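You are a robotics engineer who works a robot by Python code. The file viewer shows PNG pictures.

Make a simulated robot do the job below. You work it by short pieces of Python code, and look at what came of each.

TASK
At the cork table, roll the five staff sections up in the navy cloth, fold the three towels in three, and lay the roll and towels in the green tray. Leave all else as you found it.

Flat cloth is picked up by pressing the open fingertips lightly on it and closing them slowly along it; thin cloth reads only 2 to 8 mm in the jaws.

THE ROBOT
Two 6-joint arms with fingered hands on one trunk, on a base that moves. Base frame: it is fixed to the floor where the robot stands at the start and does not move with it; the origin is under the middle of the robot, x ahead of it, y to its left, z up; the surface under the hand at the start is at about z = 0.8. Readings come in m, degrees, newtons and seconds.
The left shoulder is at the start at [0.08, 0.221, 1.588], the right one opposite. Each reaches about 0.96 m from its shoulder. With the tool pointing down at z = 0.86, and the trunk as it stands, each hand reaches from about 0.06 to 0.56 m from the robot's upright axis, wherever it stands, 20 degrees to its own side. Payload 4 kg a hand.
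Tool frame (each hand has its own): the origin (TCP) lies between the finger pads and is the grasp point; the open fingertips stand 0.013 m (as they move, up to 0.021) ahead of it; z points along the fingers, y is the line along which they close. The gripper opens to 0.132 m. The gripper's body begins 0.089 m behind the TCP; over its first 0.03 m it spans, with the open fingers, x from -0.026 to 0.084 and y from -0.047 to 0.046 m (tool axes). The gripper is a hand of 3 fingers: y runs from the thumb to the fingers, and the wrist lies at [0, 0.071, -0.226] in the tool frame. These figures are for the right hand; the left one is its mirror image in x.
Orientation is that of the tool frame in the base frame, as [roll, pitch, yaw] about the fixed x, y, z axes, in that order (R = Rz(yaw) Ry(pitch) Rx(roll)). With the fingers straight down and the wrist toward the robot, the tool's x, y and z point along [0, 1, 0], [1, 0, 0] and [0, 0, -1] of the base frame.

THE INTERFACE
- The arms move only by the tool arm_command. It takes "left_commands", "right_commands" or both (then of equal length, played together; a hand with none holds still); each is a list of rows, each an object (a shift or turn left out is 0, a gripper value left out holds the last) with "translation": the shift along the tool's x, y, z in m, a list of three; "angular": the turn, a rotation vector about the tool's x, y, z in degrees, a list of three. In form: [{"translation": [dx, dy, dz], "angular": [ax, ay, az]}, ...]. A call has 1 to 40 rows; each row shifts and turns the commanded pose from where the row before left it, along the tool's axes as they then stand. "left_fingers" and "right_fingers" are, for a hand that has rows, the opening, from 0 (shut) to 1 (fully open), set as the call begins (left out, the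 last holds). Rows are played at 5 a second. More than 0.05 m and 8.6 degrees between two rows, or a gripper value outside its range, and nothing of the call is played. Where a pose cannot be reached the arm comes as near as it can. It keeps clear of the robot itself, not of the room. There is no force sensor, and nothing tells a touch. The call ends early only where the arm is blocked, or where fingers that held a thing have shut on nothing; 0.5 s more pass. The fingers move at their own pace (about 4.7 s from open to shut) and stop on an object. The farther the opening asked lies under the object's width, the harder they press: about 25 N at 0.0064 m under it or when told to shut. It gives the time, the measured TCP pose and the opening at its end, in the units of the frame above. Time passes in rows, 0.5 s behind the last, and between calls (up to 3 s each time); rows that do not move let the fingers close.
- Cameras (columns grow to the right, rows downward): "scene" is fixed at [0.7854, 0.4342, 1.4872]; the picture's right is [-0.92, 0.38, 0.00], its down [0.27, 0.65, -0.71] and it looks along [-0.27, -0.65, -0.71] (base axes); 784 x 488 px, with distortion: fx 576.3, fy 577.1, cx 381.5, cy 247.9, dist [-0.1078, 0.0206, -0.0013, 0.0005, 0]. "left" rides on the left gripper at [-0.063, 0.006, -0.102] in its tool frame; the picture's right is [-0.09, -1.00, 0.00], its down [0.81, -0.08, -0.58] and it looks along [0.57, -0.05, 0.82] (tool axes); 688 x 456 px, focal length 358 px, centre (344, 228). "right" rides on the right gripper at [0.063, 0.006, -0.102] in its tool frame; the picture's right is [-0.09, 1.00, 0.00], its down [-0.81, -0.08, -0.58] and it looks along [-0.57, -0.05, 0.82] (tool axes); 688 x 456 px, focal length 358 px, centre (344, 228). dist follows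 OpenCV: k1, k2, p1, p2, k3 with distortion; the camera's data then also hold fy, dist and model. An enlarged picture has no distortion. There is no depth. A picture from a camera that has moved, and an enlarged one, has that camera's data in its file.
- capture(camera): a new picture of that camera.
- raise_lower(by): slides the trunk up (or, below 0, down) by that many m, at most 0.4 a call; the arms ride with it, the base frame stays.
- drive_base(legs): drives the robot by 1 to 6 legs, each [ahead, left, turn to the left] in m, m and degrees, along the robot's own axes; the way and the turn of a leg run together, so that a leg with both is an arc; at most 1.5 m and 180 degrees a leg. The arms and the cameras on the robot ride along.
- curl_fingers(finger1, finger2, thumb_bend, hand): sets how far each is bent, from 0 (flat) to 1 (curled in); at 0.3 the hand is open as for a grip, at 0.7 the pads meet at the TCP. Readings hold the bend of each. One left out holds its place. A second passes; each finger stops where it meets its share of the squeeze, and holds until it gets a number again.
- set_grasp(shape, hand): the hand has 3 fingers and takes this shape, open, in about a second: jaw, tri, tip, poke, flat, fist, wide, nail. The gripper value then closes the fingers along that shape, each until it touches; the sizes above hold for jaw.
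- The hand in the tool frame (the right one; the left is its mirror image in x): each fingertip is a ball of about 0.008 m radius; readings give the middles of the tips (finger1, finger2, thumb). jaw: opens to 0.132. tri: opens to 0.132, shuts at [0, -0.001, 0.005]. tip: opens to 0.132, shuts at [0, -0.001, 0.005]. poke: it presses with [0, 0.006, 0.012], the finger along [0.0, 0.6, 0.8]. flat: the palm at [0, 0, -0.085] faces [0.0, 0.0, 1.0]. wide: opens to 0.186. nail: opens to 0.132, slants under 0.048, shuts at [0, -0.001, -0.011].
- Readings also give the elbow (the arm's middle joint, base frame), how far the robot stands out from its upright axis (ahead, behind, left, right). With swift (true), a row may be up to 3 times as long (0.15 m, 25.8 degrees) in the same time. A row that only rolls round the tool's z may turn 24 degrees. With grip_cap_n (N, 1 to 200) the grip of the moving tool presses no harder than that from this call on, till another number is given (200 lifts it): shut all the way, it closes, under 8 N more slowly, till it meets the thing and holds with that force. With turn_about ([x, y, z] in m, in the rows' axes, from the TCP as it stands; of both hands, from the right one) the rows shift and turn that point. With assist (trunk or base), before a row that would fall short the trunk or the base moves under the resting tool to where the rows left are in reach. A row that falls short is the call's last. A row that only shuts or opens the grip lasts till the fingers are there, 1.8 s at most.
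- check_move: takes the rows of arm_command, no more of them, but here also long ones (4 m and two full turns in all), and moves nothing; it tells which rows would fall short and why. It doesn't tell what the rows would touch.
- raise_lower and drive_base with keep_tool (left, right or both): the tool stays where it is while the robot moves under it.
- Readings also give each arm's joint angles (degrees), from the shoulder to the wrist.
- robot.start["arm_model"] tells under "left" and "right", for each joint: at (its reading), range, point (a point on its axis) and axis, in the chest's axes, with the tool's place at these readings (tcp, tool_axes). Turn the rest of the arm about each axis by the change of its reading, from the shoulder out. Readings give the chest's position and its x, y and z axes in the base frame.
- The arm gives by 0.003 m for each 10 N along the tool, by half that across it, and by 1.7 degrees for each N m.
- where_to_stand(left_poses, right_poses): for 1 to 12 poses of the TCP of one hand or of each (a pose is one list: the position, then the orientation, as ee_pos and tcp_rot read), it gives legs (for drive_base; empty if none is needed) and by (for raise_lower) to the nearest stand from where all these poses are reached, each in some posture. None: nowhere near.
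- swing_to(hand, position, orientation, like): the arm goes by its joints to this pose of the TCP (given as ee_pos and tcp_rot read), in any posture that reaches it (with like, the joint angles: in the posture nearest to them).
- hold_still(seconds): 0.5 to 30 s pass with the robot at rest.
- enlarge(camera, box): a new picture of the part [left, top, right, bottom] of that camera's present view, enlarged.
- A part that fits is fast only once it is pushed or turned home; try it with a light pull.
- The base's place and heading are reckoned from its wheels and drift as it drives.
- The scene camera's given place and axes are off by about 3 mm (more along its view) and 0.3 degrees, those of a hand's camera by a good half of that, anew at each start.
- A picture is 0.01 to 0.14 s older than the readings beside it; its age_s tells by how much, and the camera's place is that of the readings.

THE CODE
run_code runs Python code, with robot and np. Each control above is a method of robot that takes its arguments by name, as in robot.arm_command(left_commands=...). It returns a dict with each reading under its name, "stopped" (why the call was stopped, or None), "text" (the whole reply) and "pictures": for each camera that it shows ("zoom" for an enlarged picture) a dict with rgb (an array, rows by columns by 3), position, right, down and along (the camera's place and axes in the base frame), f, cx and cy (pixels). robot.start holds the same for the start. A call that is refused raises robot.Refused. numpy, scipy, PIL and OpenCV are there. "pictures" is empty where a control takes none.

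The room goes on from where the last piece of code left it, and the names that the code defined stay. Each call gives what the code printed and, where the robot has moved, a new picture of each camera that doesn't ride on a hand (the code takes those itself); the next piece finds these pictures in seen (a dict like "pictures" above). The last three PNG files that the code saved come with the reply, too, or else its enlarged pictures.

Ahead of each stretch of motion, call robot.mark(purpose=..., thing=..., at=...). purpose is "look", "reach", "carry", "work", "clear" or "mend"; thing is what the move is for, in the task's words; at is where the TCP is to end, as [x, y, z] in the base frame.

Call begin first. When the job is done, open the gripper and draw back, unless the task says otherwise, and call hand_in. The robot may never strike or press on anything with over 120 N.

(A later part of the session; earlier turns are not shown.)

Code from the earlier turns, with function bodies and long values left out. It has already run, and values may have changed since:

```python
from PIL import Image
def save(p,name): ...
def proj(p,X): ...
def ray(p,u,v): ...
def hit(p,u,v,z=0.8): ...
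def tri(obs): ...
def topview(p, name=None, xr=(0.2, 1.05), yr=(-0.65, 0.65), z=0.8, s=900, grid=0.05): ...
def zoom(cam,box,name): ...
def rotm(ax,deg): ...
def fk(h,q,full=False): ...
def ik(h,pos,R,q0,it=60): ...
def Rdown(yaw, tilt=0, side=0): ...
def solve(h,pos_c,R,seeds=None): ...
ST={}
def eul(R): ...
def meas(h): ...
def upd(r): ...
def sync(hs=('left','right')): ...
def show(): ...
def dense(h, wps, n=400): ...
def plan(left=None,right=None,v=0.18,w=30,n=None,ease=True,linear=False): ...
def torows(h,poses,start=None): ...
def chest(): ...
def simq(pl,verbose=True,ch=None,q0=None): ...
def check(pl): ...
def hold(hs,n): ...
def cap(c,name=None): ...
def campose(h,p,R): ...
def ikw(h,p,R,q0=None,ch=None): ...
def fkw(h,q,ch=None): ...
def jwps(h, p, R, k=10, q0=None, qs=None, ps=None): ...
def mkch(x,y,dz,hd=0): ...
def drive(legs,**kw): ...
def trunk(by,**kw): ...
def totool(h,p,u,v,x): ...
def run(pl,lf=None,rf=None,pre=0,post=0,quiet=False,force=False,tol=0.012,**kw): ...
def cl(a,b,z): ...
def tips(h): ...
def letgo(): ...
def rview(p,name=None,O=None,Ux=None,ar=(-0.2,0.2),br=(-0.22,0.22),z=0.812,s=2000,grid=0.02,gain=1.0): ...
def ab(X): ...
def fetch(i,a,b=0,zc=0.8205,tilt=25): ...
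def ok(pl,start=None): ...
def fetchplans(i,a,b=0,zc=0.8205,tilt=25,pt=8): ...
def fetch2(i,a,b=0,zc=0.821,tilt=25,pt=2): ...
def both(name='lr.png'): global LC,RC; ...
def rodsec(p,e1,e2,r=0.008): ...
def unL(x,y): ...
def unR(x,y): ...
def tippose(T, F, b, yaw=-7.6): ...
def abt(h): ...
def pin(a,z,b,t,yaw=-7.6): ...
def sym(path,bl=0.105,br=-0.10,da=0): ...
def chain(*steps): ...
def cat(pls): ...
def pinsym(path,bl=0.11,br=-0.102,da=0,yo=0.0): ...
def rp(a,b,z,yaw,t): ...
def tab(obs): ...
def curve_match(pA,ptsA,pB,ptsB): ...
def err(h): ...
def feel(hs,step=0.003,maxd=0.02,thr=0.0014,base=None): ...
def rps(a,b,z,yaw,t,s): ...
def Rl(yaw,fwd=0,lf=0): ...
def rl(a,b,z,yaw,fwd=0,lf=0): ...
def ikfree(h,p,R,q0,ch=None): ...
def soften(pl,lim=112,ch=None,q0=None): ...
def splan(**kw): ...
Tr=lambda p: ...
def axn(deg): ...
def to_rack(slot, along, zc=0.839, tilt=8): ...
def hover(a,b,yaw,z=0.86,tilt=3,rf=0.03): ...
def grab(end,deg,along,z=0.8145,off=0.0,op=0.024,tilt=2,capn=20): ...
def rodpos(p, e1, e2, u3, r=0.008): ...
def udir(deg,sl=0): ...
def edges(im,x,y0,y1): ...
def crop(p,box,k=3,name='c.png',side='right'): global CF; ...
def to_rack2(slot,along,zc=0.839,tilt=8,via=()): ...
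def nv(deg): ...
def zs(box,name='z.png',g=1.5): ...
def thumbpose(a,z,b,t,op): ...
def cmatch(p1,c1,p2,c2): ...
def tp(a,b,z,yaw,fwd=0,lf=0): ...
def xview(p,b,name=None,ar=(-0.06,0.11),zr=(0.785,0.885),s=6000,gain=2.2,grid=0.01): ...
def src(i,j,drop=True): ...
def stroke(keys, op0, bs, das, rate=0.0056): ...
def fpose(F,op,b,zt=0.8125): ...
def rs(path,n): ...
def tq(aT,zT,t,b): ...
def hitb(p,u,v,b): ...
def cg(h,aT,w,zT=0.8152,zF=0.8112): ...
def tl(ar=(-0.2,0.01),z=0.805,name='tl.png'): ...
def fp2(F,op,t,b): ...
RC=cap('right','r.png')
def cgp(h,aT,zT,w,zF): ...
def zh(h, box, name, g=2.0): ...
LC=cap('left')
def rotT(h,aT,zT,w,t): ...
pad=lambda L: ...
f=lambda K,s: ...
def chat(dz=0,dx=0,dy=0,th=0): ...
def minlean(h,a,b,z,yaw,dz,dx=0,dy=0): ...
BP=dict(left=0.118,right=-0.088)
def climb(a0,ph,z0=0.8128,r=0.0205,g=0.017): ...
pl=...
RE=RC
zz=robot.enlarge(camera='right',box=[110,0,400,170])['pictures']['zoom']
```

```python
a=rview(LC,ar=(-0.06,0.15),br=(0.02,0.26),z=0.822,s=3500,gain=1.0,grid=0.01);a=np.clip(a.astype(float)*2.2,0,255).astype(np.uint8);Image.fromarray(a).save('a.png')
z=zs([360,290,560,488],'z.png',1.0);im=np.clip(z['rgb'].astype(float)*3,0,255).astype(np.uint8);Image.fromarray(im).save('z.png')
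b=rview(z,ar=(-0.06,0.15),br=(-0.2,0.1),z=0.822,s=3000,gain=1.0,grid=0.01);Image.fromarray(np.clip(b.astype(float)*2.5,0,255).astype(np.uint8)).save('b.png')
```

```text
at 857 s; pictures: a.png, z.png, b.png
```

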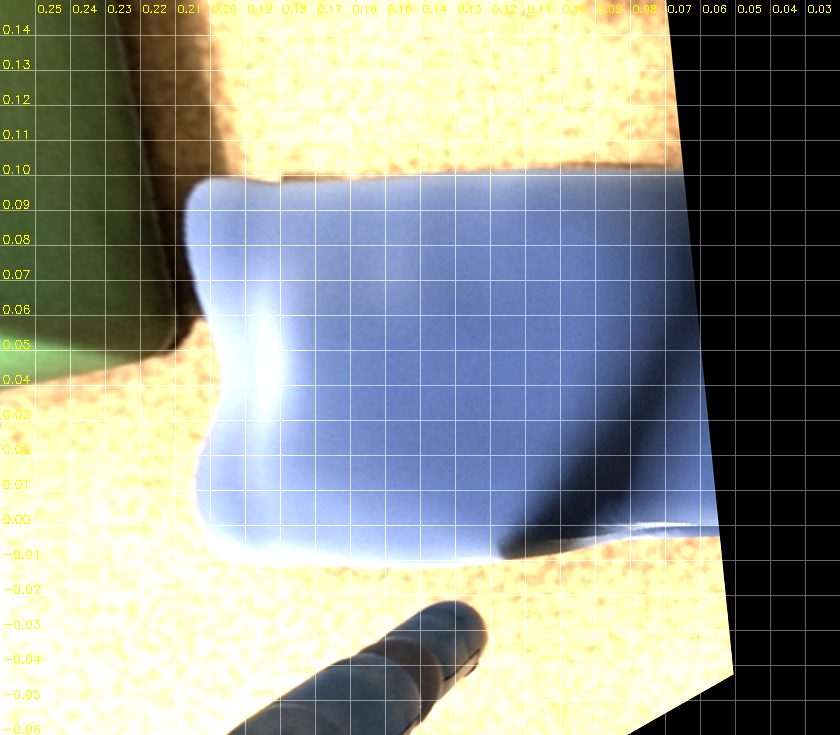

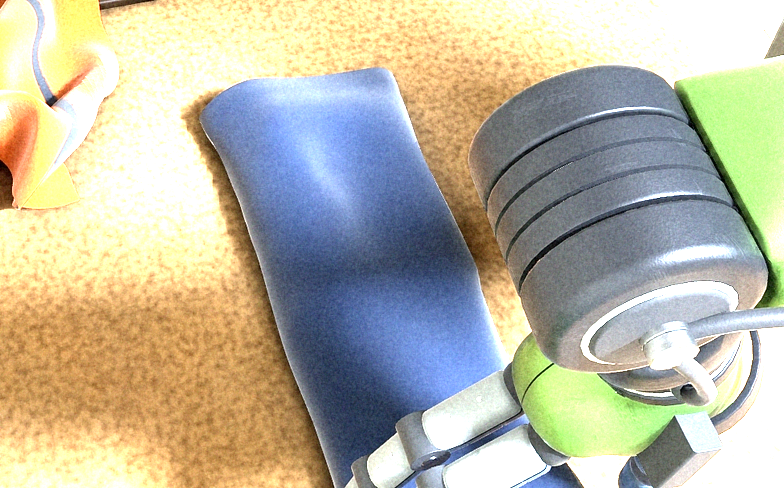

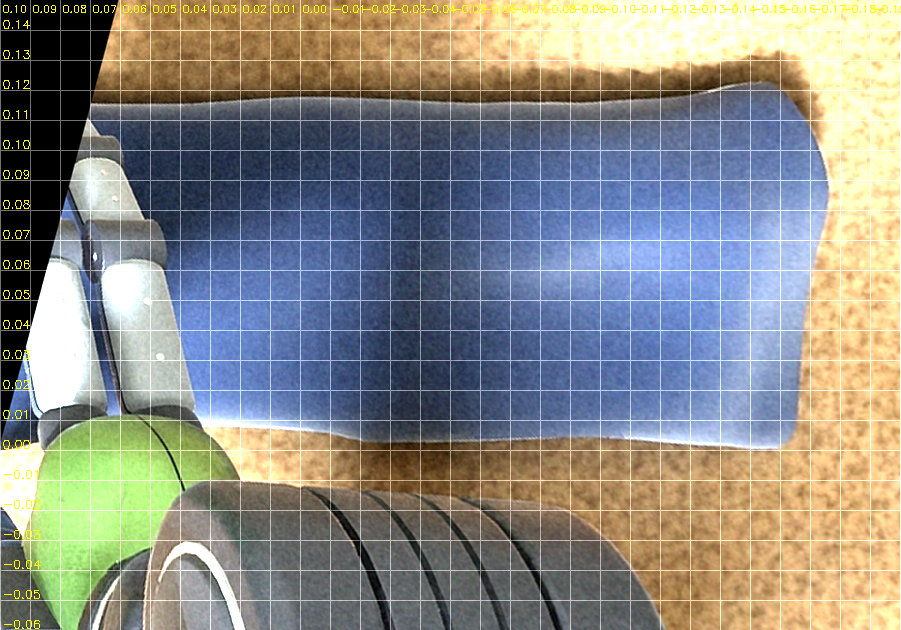

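```python
robot.mark(purpose='work',thing='roll',at=rotT('left',0.09,0.832,0.124,15)[0].tolist())
pl=splan(left=[rotT('left',0.0,0.853,0.124,15),rotT('left',0.015,0.846,0.124,15),rotT('left',0.016,0.8325,0.124,15)],right=[rl(0.085,-0.18,0.905,-9,24,26),rotT('right',0.02,0.856,0.124,15),rotT('right',0.020,0.8325,0.124,15)],v=0.13,w=35);print(ok(pl))
run(pl,quiet=True);print(abt('left'),abt('right'),err('left'),err('right'))
zt={h:0.8325 for h in BP};aT=dict(left=0.016,right=0.020)
for k in range(3):
    act=[h for h in BP if err(h)[2]<0.0013]
    if not act: break
    for h in act: zt[h]-=0.003
    run({h:[rotT(h,aT[h],zt[h],0.124,15)] for h in BP},quiet=True,force=True)
    print({h:(round(zt[h],4),abt(h)[2],round(err(h)[2]*1000,1)) for h in BP})
both();tl((-0.06,0.16),z=0.82)
```

```text
OK
[[0.1512, 0.1058, 0.8705], [0.1519, 0.1294, 0.8701], [0.0142, 0.1179, 0.8351]] [[0.1565, -0.0766, 0.8688], [0.1556, -0.1005, 0.87], [0.0196, -0.0888, 0.8343]] [-0.    -0.001  0.002] [ 0.    -0.001  0.002]
at 860 s; pictures: scene, lr.png, tl.png
```

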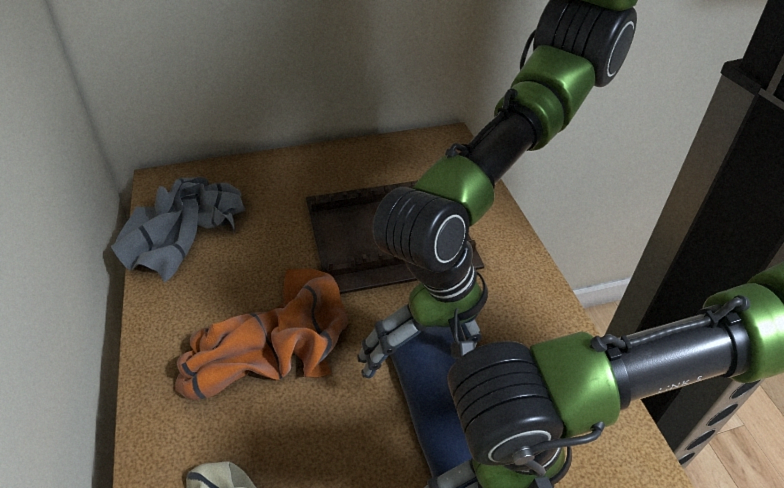

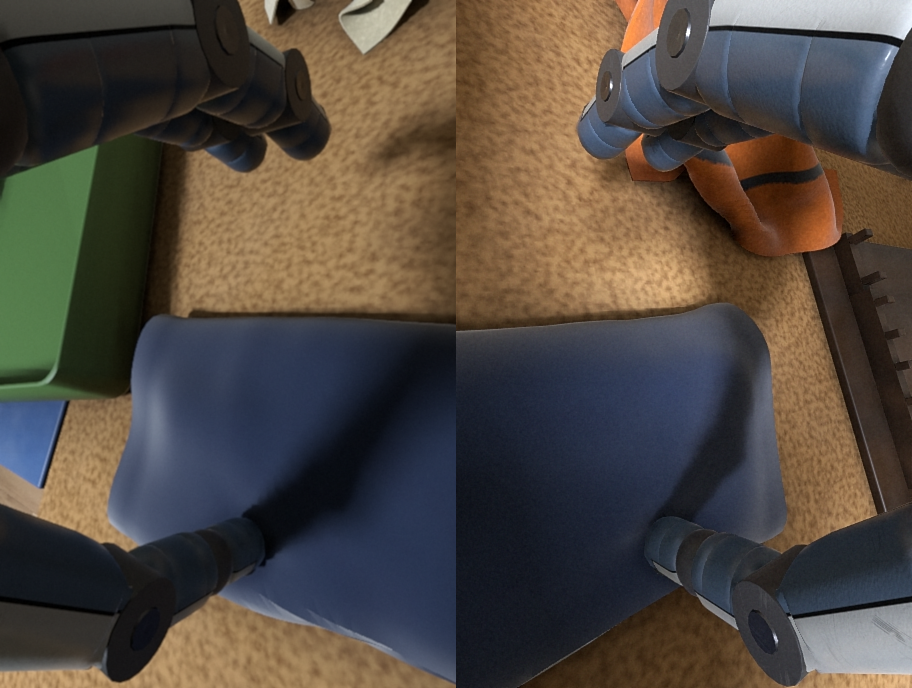

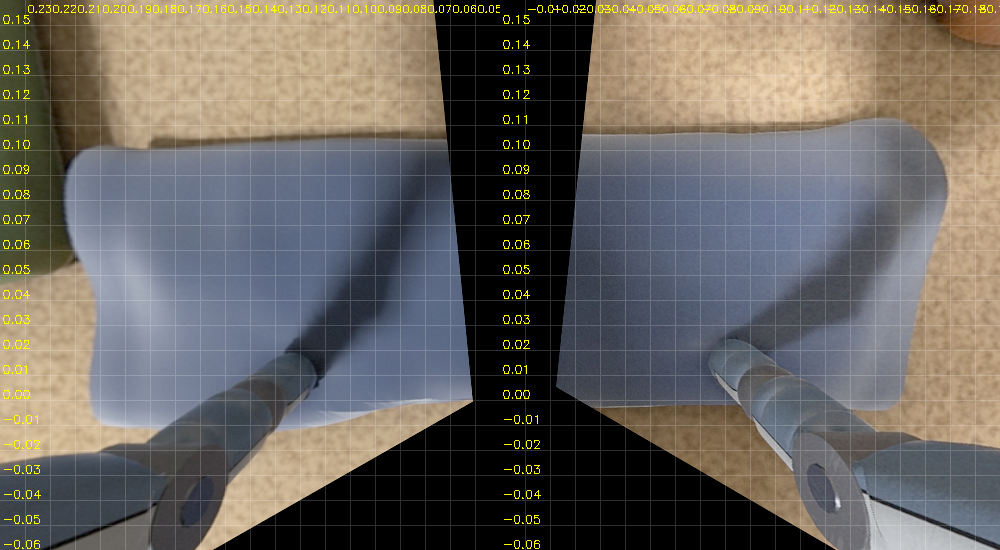

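```python
pl=splan(left=[rotT('left',0.086,0.8325,0.124,15)],right=[rotT('right',0.088,0.8335,0.124,15)],n=10);print(ok(pl))
run(pl,quiet=True);print(abt('left'),abt('right'),err('left'),err('right'))
robot.mark(purpose='reach',thing='roll',at=rotT('left',0.012,0.816,0.124,15)[0].tolist())
pl=splan(**{h:[rotT(h,0.083,0.85,0.124,15),rotT(h,0.04,0.853,0.124,15),rotT(h,0.013,0.843,0.124,15)] for h in BP},v=0.1);print(ok(pl))
run(pl,quiet=True);both();tl((-0.04,0.18),z=0.812);z=zs([320,280,540,488],'z.png',2.2)
```

```text
OK
[[0.2214, 0.1057, 0.8687], [0.222, 0.1293, 0.8683], [0.0844, 0.1175, 0.8333]] [[0.2244, -0.0765, 0.8686], [0.2235, -0.1004, 0.8697], [0.0874, -0.0887, 0.8343]] [-0.    -0.001  0.   ] [ 0.    -0.     0.001]
OK
at 865 s; pictures: scene, lr.png, tl.png, z.png
```

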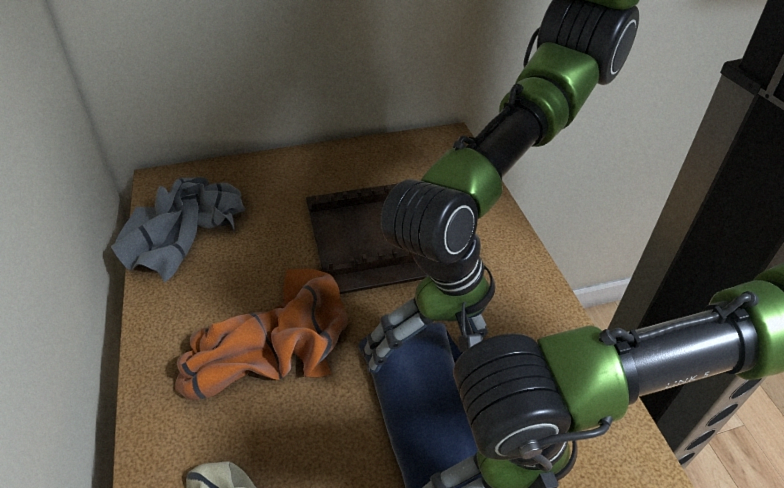

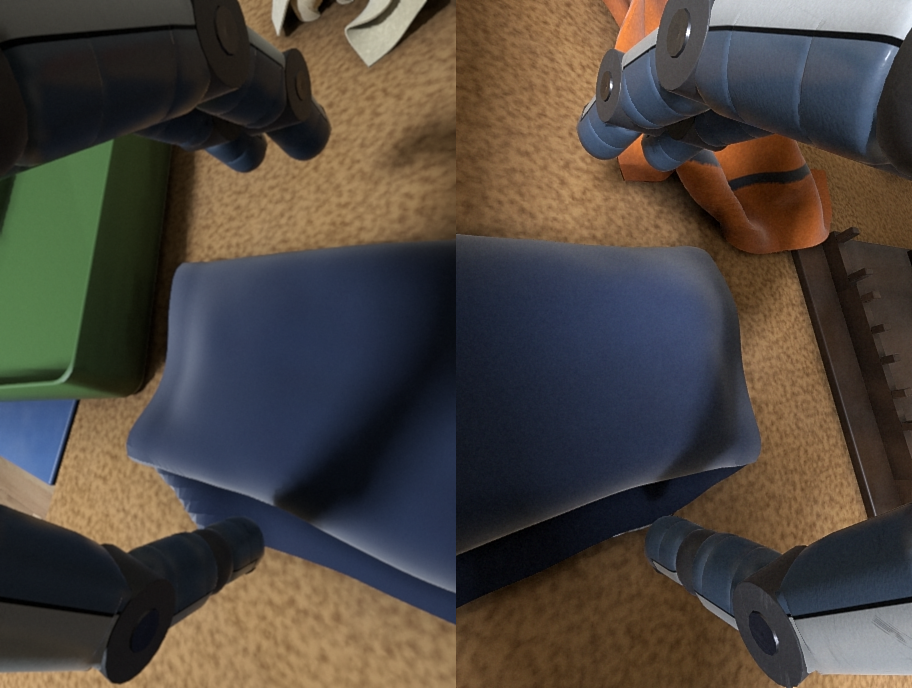

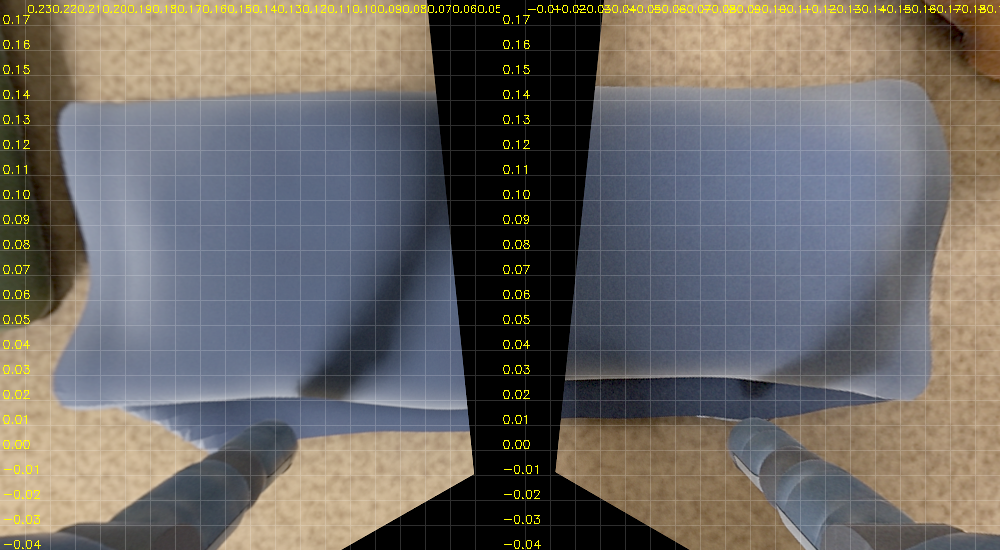

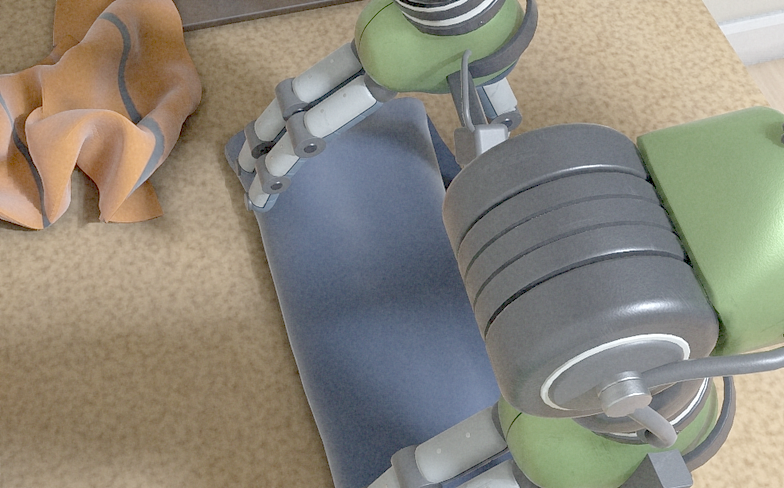

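```python
robot.mark(purpose='work',thing='roll',at=rotT('left',0.045,0.8155,0.124,16)[0].tolist())
pl=cat(chain(dict(left=[rotT('left',0.006,0.83,0.124,15.5),rotT('left',0.007,0.8158,0.124,16)],right=[rotT('right',0.013,0.83,0.124,15.5),rotT('right',0.015,0.8158,0.124,16)],n=4),
             dict(left=[rotT('left',0.046,0.8155,0.124,16)],right=[rotT('right',0.051,0.8155,0.124,16)],n=8)));pl=soften(pl);print(ok(pl))
run(pl,quiet=True);print(abt('left'),abt('right'),err('left'),err('right'));both();tl((-0.02,0.2),z=0.812)
```

```text
OK
[[0.181, 0.1061, 0.8534], [0.1816, 0.1297, 0.853], [0.0447, 0.1179, 0.8154]] [[0.1864, -0.0766, 0.8526], [0.1854, -0.1005, 0.8536], [0.0495, -0.0878, 0.8148]] [ 0.    -0.    -0.001] [-0. -0.  0.]
at 868 s; pictures: scene, lr.png, tl.png
```

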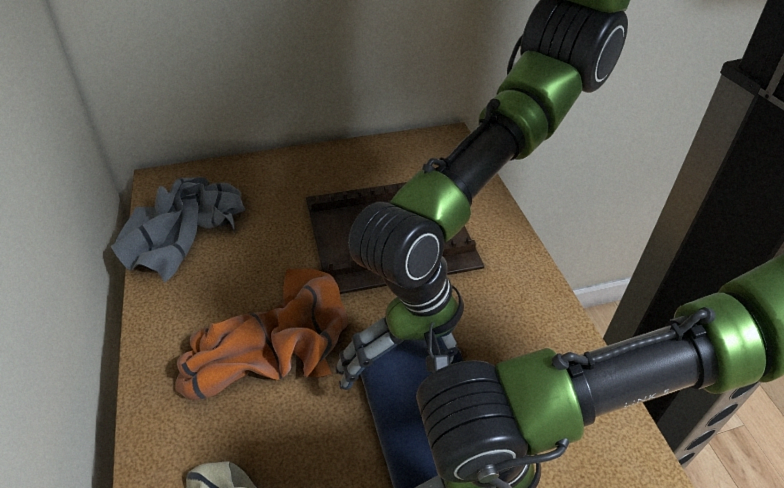

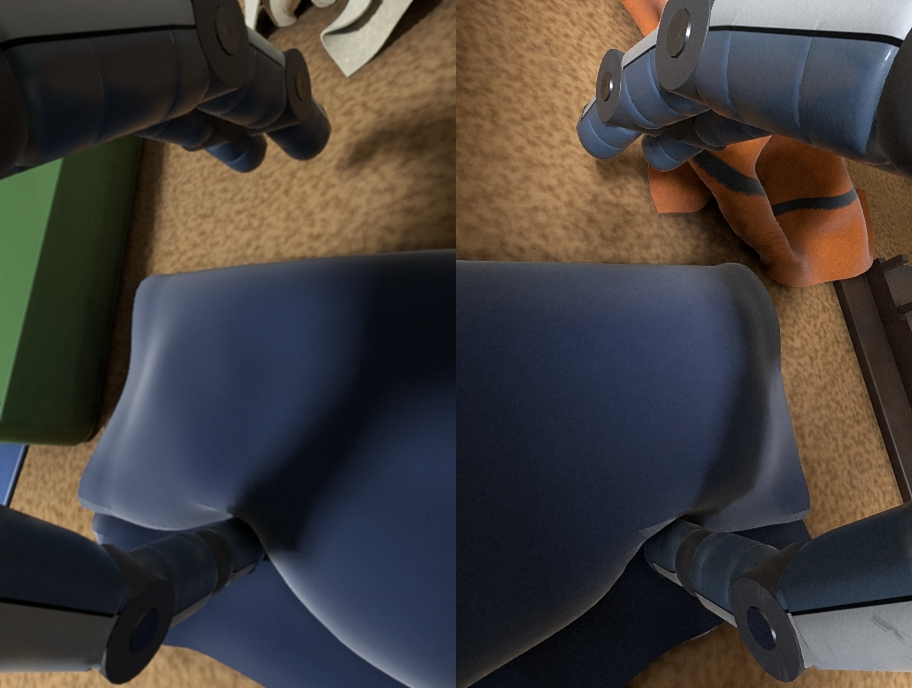

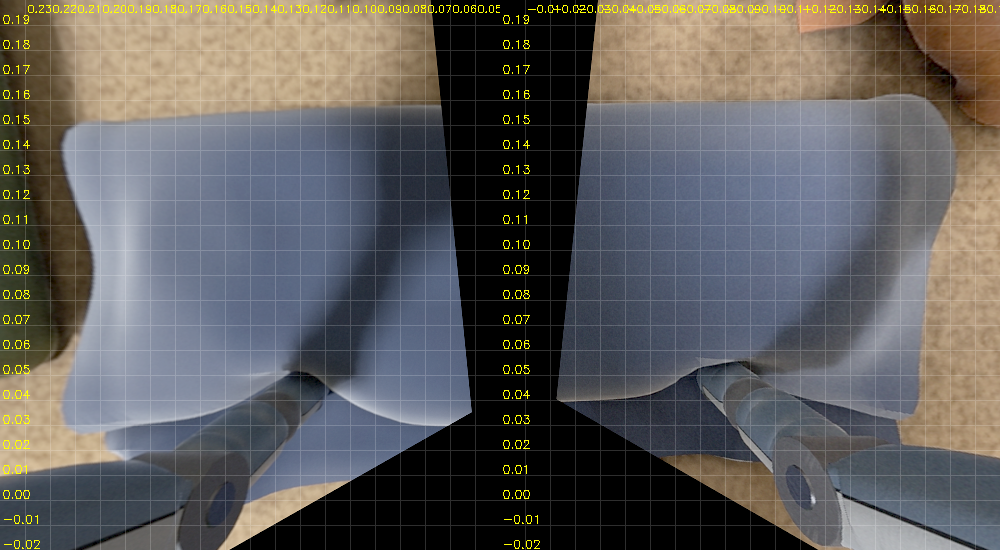

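```python
pl=splan(left=[rotT('left',0.068,0.8158,0.124,16)],right=[rotT('right',0.071,0.8158,0.124,16)],n=6);print(ok(pl))
robot.mark(purpose='work',thing='roll',at=pl['left'][-1][0].tolist())
run(pl,quiet=True);print(abt('left'),abt('right'),err('left'),err('right'));both();tl((-0.01,0.21),z=0.812)
```

```text
OK
[[0.2022, 0.1058, 0.8541], [0.2029, 0.1294, 0.8537], [0.0651, 0.1174, 0.815]] [[0.2057, -0.077, 0.8529], [0.2047, -0.1009, 0.854], [0.0688, -0.0882, 0.8157]] [-0.001 -0.001 -0.   ] [-0.001 -0.001  0.   ]
at 870 s; pictures: scene, lr.png, tl.png
```

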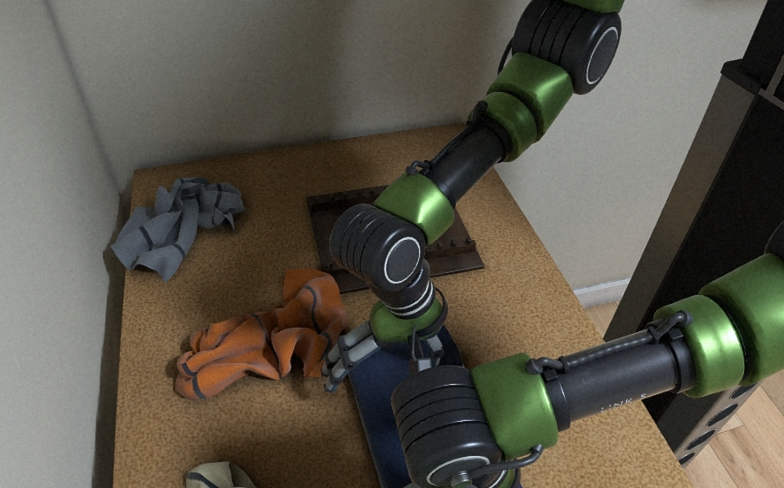

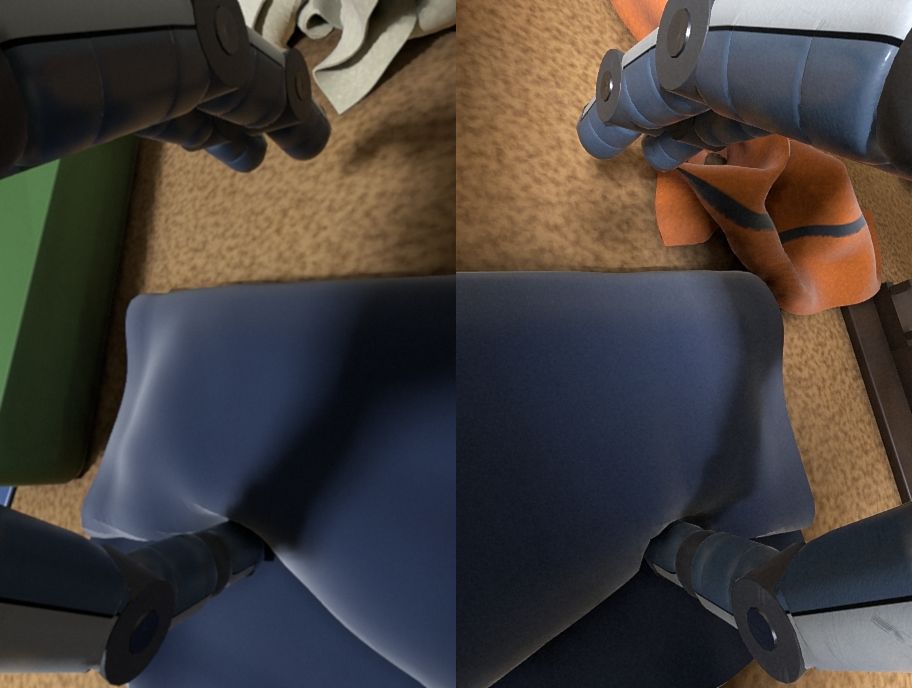

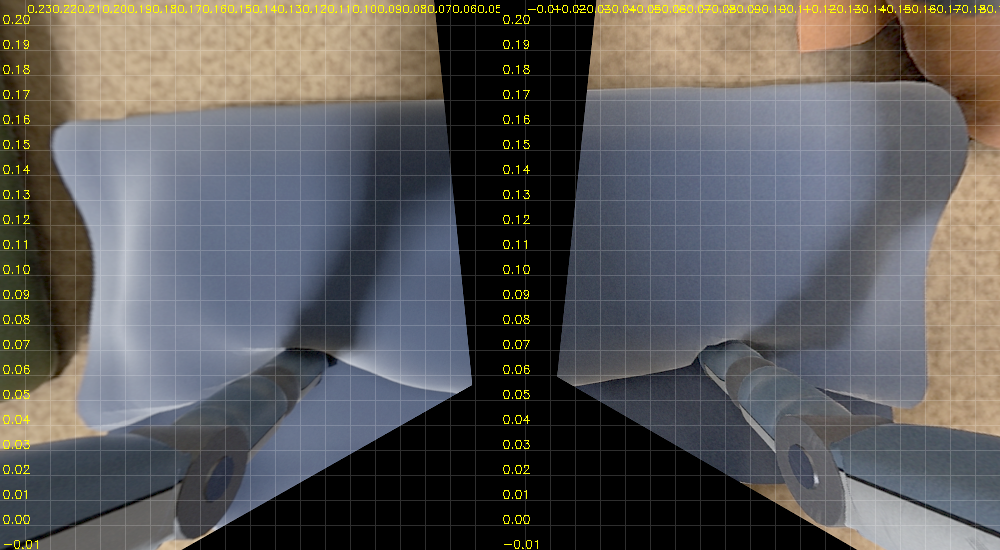

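```python
KL=[((0.074,0.8142),(0.190,0.8105))];KR=[((0.077,0.8142),(0.196,0.8105))]
for h,K in(('left',KL),('right',KR)):
    for T,F in [K[0],((0.115,0.8138),(0.185,0.810))]:
        (p,R),o=tippose(T,F,BP[h]);q,e=ikfree(h,p,R,ST[h+'_joint angles']);print(h,round(o,4),q.round(1),round(e,4),ikfree(h,p,R,q,(chest()[0]+[0,0,0.028],chest()[1]))[0].round(1))
```

```text
left 0.1001 [ -10.2   24.5    0.    37.6    1.6 -104.     2.2] 0.0002 [-10.2  28.2   0.   26.7   1.5 -96.5   2. ]
left 0.0541 [-10.1  36.1   0.   15.8   1.5 -95.1   1.8] 0.0001 [-10.1  31.7   0.   22.    1.4 -96.8   1.8]
right 0.1031 [ -19.    22.9    0.    40.2   18.  -101.2   24.2] 0.0001 [-19.   32.9   0.   16.1  17.7 -87.7  19.9]
right 0.0541 [-18.   28.8   0.   29.6  17.6 -98.2  22. ] 0.0 [-18.   27.3   0.   29.6  17.1 -96.7  21.5]
at 870 s; pictures: none, as the robot has not moved
```

```python
BP=dict(left=0.122,right=-0.080)
KL=[((0.073,0.8145),(0.213,0.8108)),((0.084,0.8142),(0.186,0.8100)),((0.114,0.8138),(0.186,0.8098))]
KR=[((0.076,0.8145),(0.216,0.8112)),((0.089,0.8142),(0.193,0.8104)),((0.121,0.8138),(0.193,0.8102))]
pl=plan(left=[rotT('left',0.071,0.8152,0.124,7),tippose(*KL[0],BP['left'])[0]],right=[rotT('right',0.074,0.8152,0.124,7),tippose(*KR[0],BP['right'])[0]],n=6);print(ok(pl))
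run(pl,quiet=True);print(abt('left'),abt('right'),err('left'),err('right'));both('a.png')
a,oa=stroke(KL,0.124,{'left':BP['left']},{'left':0});b,ob=stroke(KR,0.124,{'right':BP['right']},{'right':0})
pl={'left':a['left'],'right':b['right']};print(ok(pl),len(a['left']),len(b['right']),oa,ob)
```

```text
OK
[[0.2133, 0.11, 0.8112], [0.2137, 0.1336, 0.8106], [0.0728, 0.1208, 0.8156]] [[0.2155, -0.0694, 0.8108], [0.2148, -0.0933, 0.8121], [0.0736, -0.0807, 0.816]] [ 0.    -0.001  0.001] [-0.001 -0.001  0.002]
OK 13 13 0.05611102550927978 0.056089943820202826
at 872 s; pictures: scene, a.png
```

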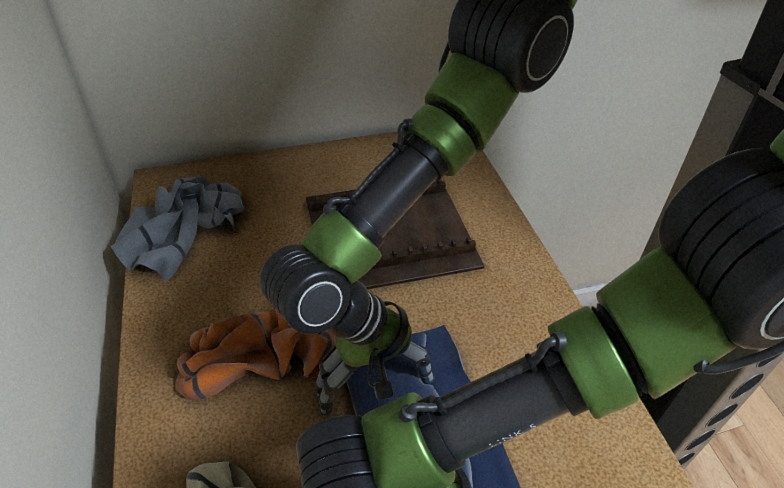

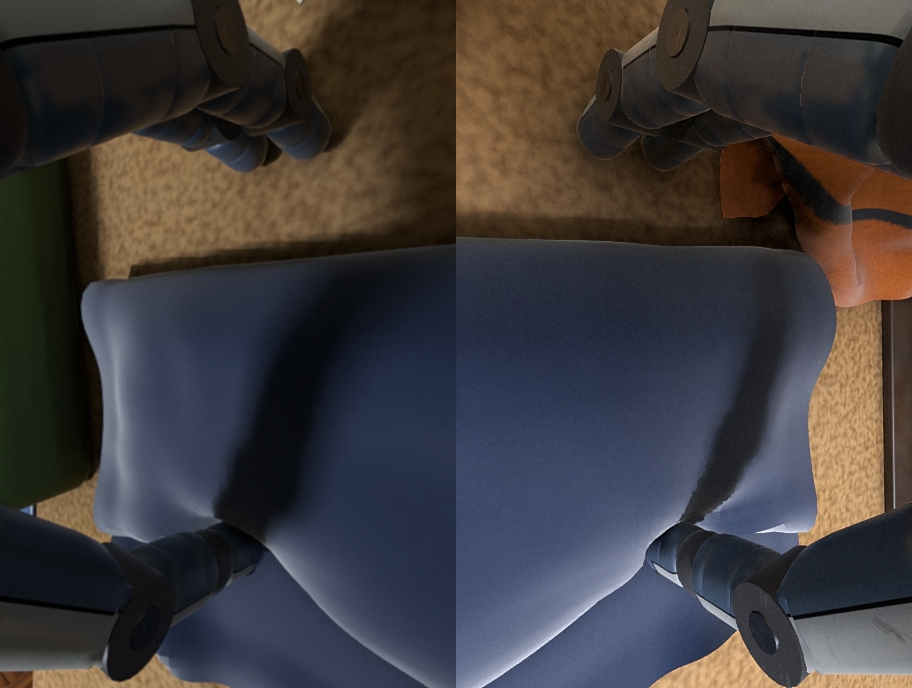

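```python
KL=[((0.073,0.8162),(0.213,0.8108)),((0.084,0.8162),(0.186,0.8102)),((0.114,0.8150),(0.186,0.8104))]
KR=[((0.076,0.8162),(0.216,0.8112)),((0.089,0.8162),(0.193,0.8104)),((0.121,0.8150),(0.193,0.8104))]
a,oa=stroke(KL,0.124,{'left':BP['left']},{'left':0});b,ob=stroke(KR,0.124,{'right':BP['right']},{'right':0})
pl={'left':a['left'],'right':b['right']};print(ok(pl));simq(pl)
```

```text
OK
left n 13 maxerr 0.0005@12 qmin [ -10.   27.    0.   10.    1. -103.    1.] qmax [-10.  39.   0.  32.   1. -93.   2.] maxstep 10.0 end elbow/wrist [[0.52, 0.29, 1.29], [0.75, 0.25, 1.04]]
right n 13 maxerr 0.0002@10 qmin [ -19.   26.    0.   18.   18. -100.   21.] qmax [-18.  35.   0.  35.  19. -93.  24.] maxstep 5.0 end elbow/wrist [[0.49, -0.03, 1.27], [0.73, 0.05, 1.04]]
at 872 s; pictures: scene
```

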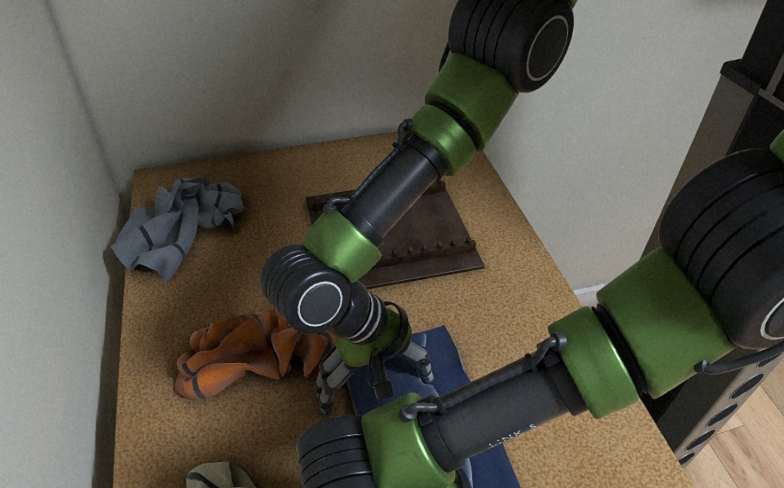

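```python
trunk(-0.02,keep_tool='both')
pl={'left':a['left'],'right':b['right']};print(ok(pl));simq(pl)
robot.mark(purpose='work',thing='roll',at=pl['left'][-1][0].tolist())
run(pl,lf=0.07,rf=0.07,grip_cap_n=12,quiet=True);print(ST['left_width'],ST['right_width'],abt('left'),abt('right'),err('left'),err('right'));both();tl((0.02,0.24),z=0.82)
```

```text
t 872.7 stopped None base [0.1813, 0.1057, 0.2] chest z 1.5401
  left [0.658 0.26  0.817] [-178.4, 0.2, 82.6] w 0.1218 q [-9.5, 22.8, 0.0, 44.4, 1.4, -108.7, 1.7] err [0. 0. 0.]
  right [0.633 0.06  0.819] [-178.5, 0.0, 82.4] w 0.1241 q [-19.7, 21.5, 0.0, 46.8, 18.5, -105.5, 26.5] err [0. 0. 0.]
OK
left n 13 maxerr 0.0001@12 qmin [ -10.   24.    0.   33.    1. -109.    2.] qmax [ -10.   29.    0.   42.    1. -106.    2.] maxstep 2.0 end elbow/wrist [[0.47, 0.3, 1.23], [0.75, 0.25, 1.04]]
right n 13 maxerr 0.0001@12 qmin [ -19.   23.    0.   34.   18. -105.   24.] qmax [ -18.   28.    0.   43.   19. -103.   26.] maxstep 2.0 end elbow/wrist [[0.46, -0.04, 1.23], [0.73, 0.05, 1.04]]
0.0629 0.0496 [[0.1883, 0.1104, 0.8095], [0.1879, 0.1332, 0.8097], [0.1084, 0.122, 0.8164]] [[0.1849, -0.0675, 0.8097], [0.1851, -0.0919, 0.8096], [0.1181, -0.0801, 0.8133]] [ 0. -0. -0.] [ 0.001  0.    -0.001]
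at 876 s; pictures: scene, lr.png, tl.png
```

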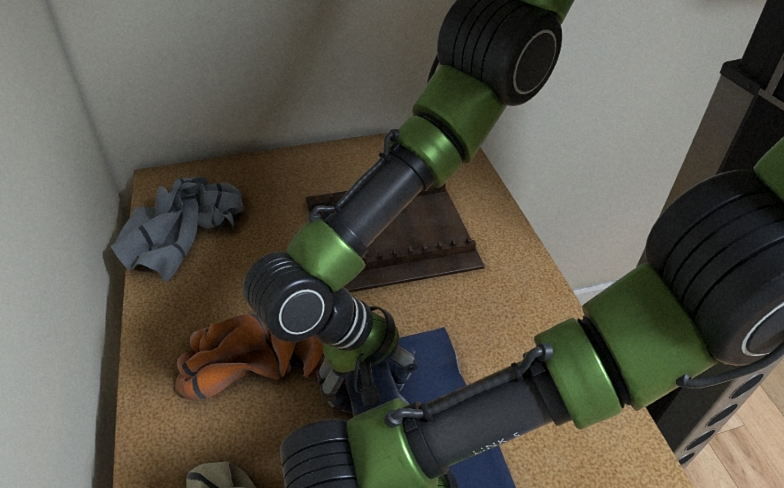

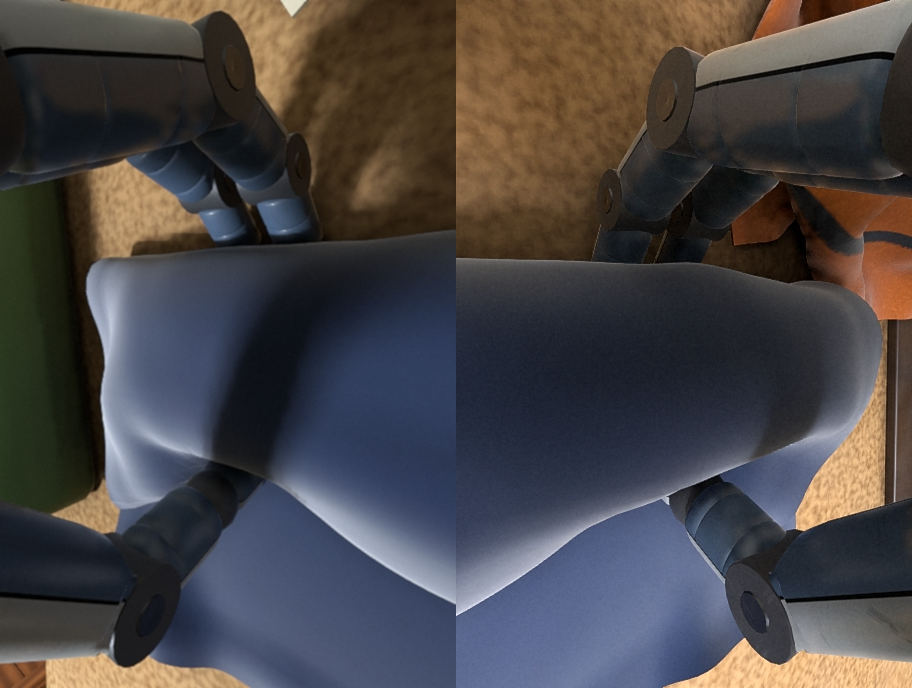

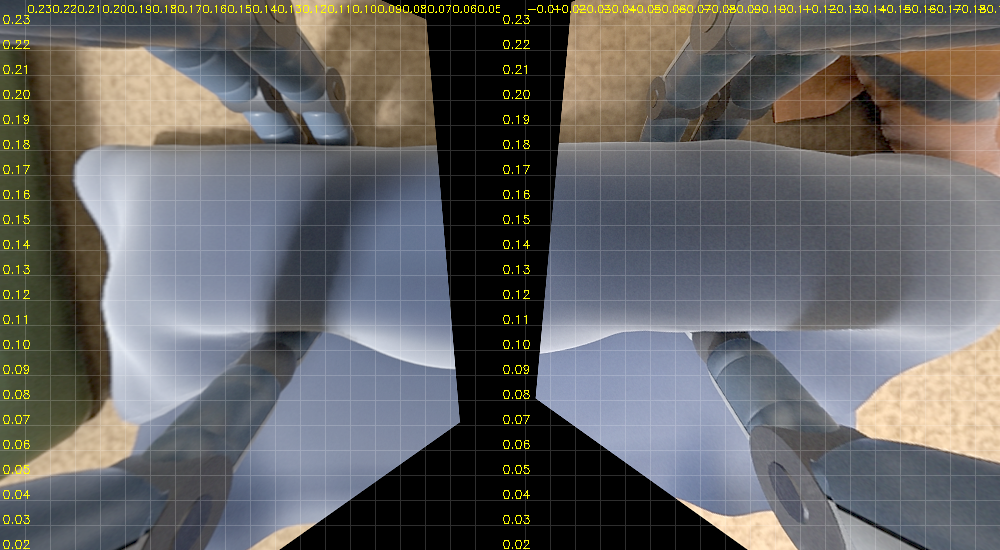

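```python
print(ST['left_width'],ST['right_width'])
ph0=np.radians(-27);N=10;pl={}
for h,ac in(('left',0.153),('right',0.152)):
    w0=ST[h+'_width'];rows=[]
    for k in range(1,N+1):
        s=k/N;s=s*s*(3-2*s)*0.5+0.5*s;ph=ph0+(np.radians(50)-ph0)*s
        F=(ac-0.025*(ph-ph0)+0.0335*np.cos(ph),0.8215+0.025*np.sin(ph))
        rows.append(fpose(F,min(0.075,w0+0.0056*k),BP[h],0.8155))
    pl[h]=rows
pl=soften(pl);print(ok(pl))
robot.mark(purpose='work',thing='roll',at=pl['left'][-1][0].tolist())
run(pl,lf=0.075,rf=0.075,quiet=True);print(ST['left_width'],ST['right_width'],abt('left'),abt('right'),err('left'),err('right'));both();tl((-0.01,0.21),z=0.82)
```

```text
0.0629 0.0496
OK
0.0754 0.0749 [[0.1421, 0.11, 0.8393], [0.1412, 0.1342, 0.8391], [0.0533, 0.1227, 0.815]] [[0.1417, -0.0673, 0.8387], [0.1408, -0.0917, 0.839], [0.0521, -0.0799, 0.8139]] [ 0.     0.    -0.001] [ 0.001  0.    -0.002]
at 879 s; pictures: scene, lr.png, tl.png
```

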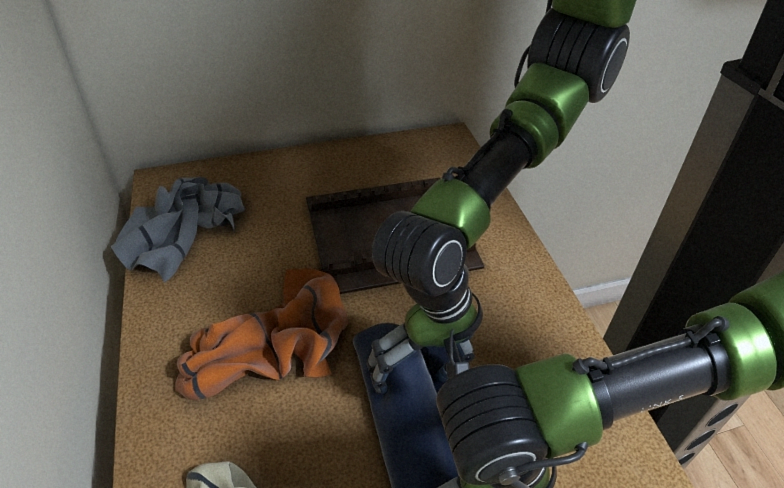

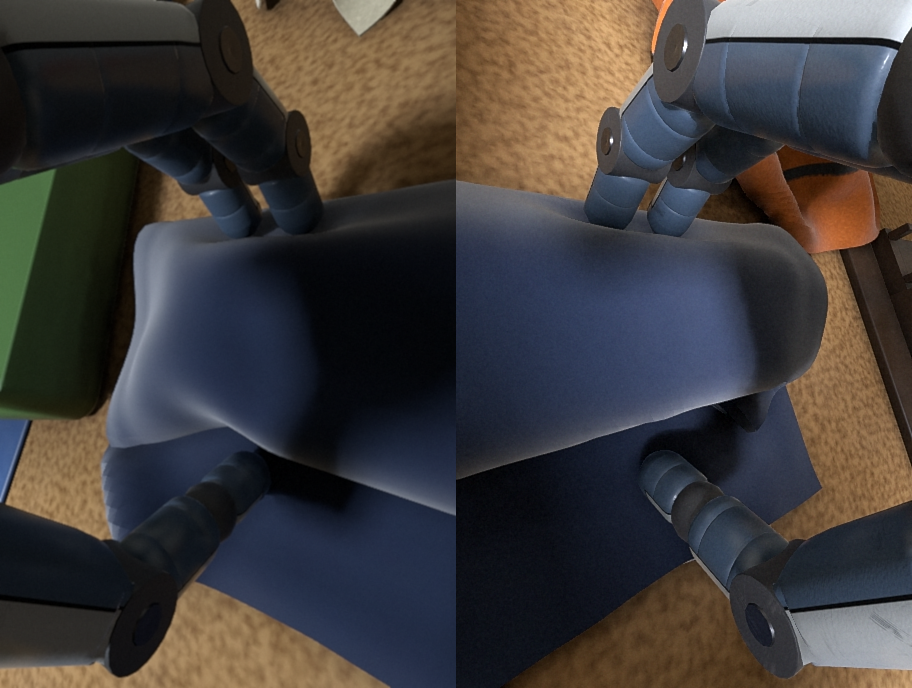

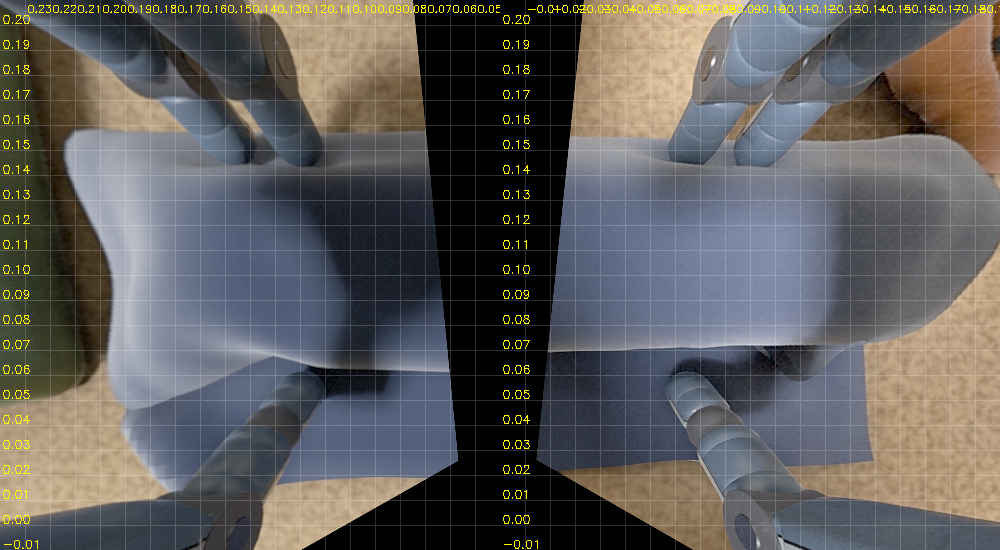

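```python
zh('right',(560,330,850,520),'a.png',2.8);zh('left',(90,370,400,560),'b.png',2.6);z=zs([340,300,500,440],'z.png',2.4)
```

```text
at 880 s; pictures: a.png, b.png, z.png
```

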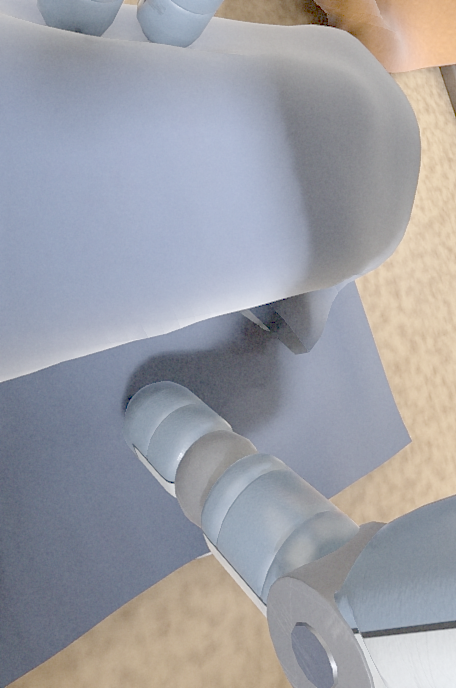

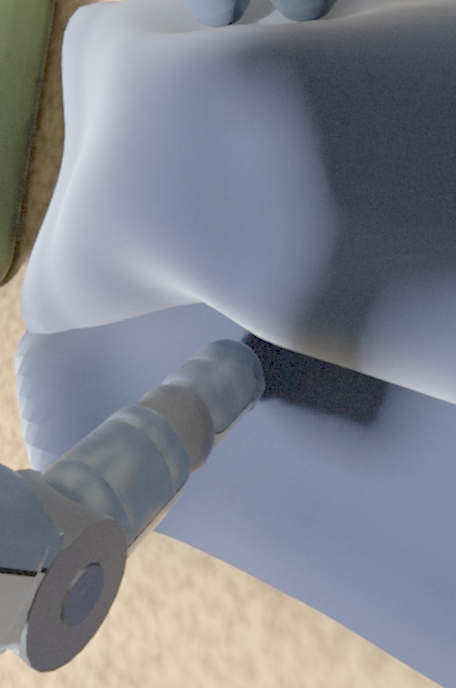

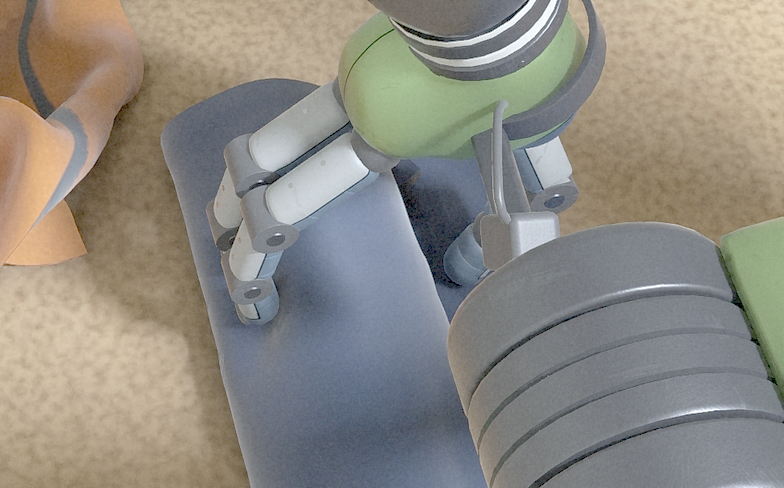

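```python
pl=splan(**{h:[fpose((0.12,0.8425),0.075,BP[h],0.8175),fpose((0.093,0.8415),0.075,BP[h],0.8175)] for h in BP},n=8);print(ok(pl))
robot.mark(purpose='work',thing='roll',at=pl['left'][-1][0].tolist())
run(pl,quiet=True);print(ST['left_width'],ST['right_width'],abt('left'),abt('right'),err('left'),err('right'));both();tl((-0.04,0.18),z=0.82)
```

```text
OK
0.0754 0.0745 [[0.0942, 0.11, 0.8405], [0.0932, 0.1342, 0.8403], [0.0051, 0.1228, 0.8172]] [[0.0947, -0.0675, 0.8406], [0.0941, -0.0918, 0.8395], [0.0051, -0.0794, 0.8165]] [ 0.     0.    -0.001] [ 0.001  0.    -0.001]
at 882 s; pictures: scene, lr.png, tl.png
```

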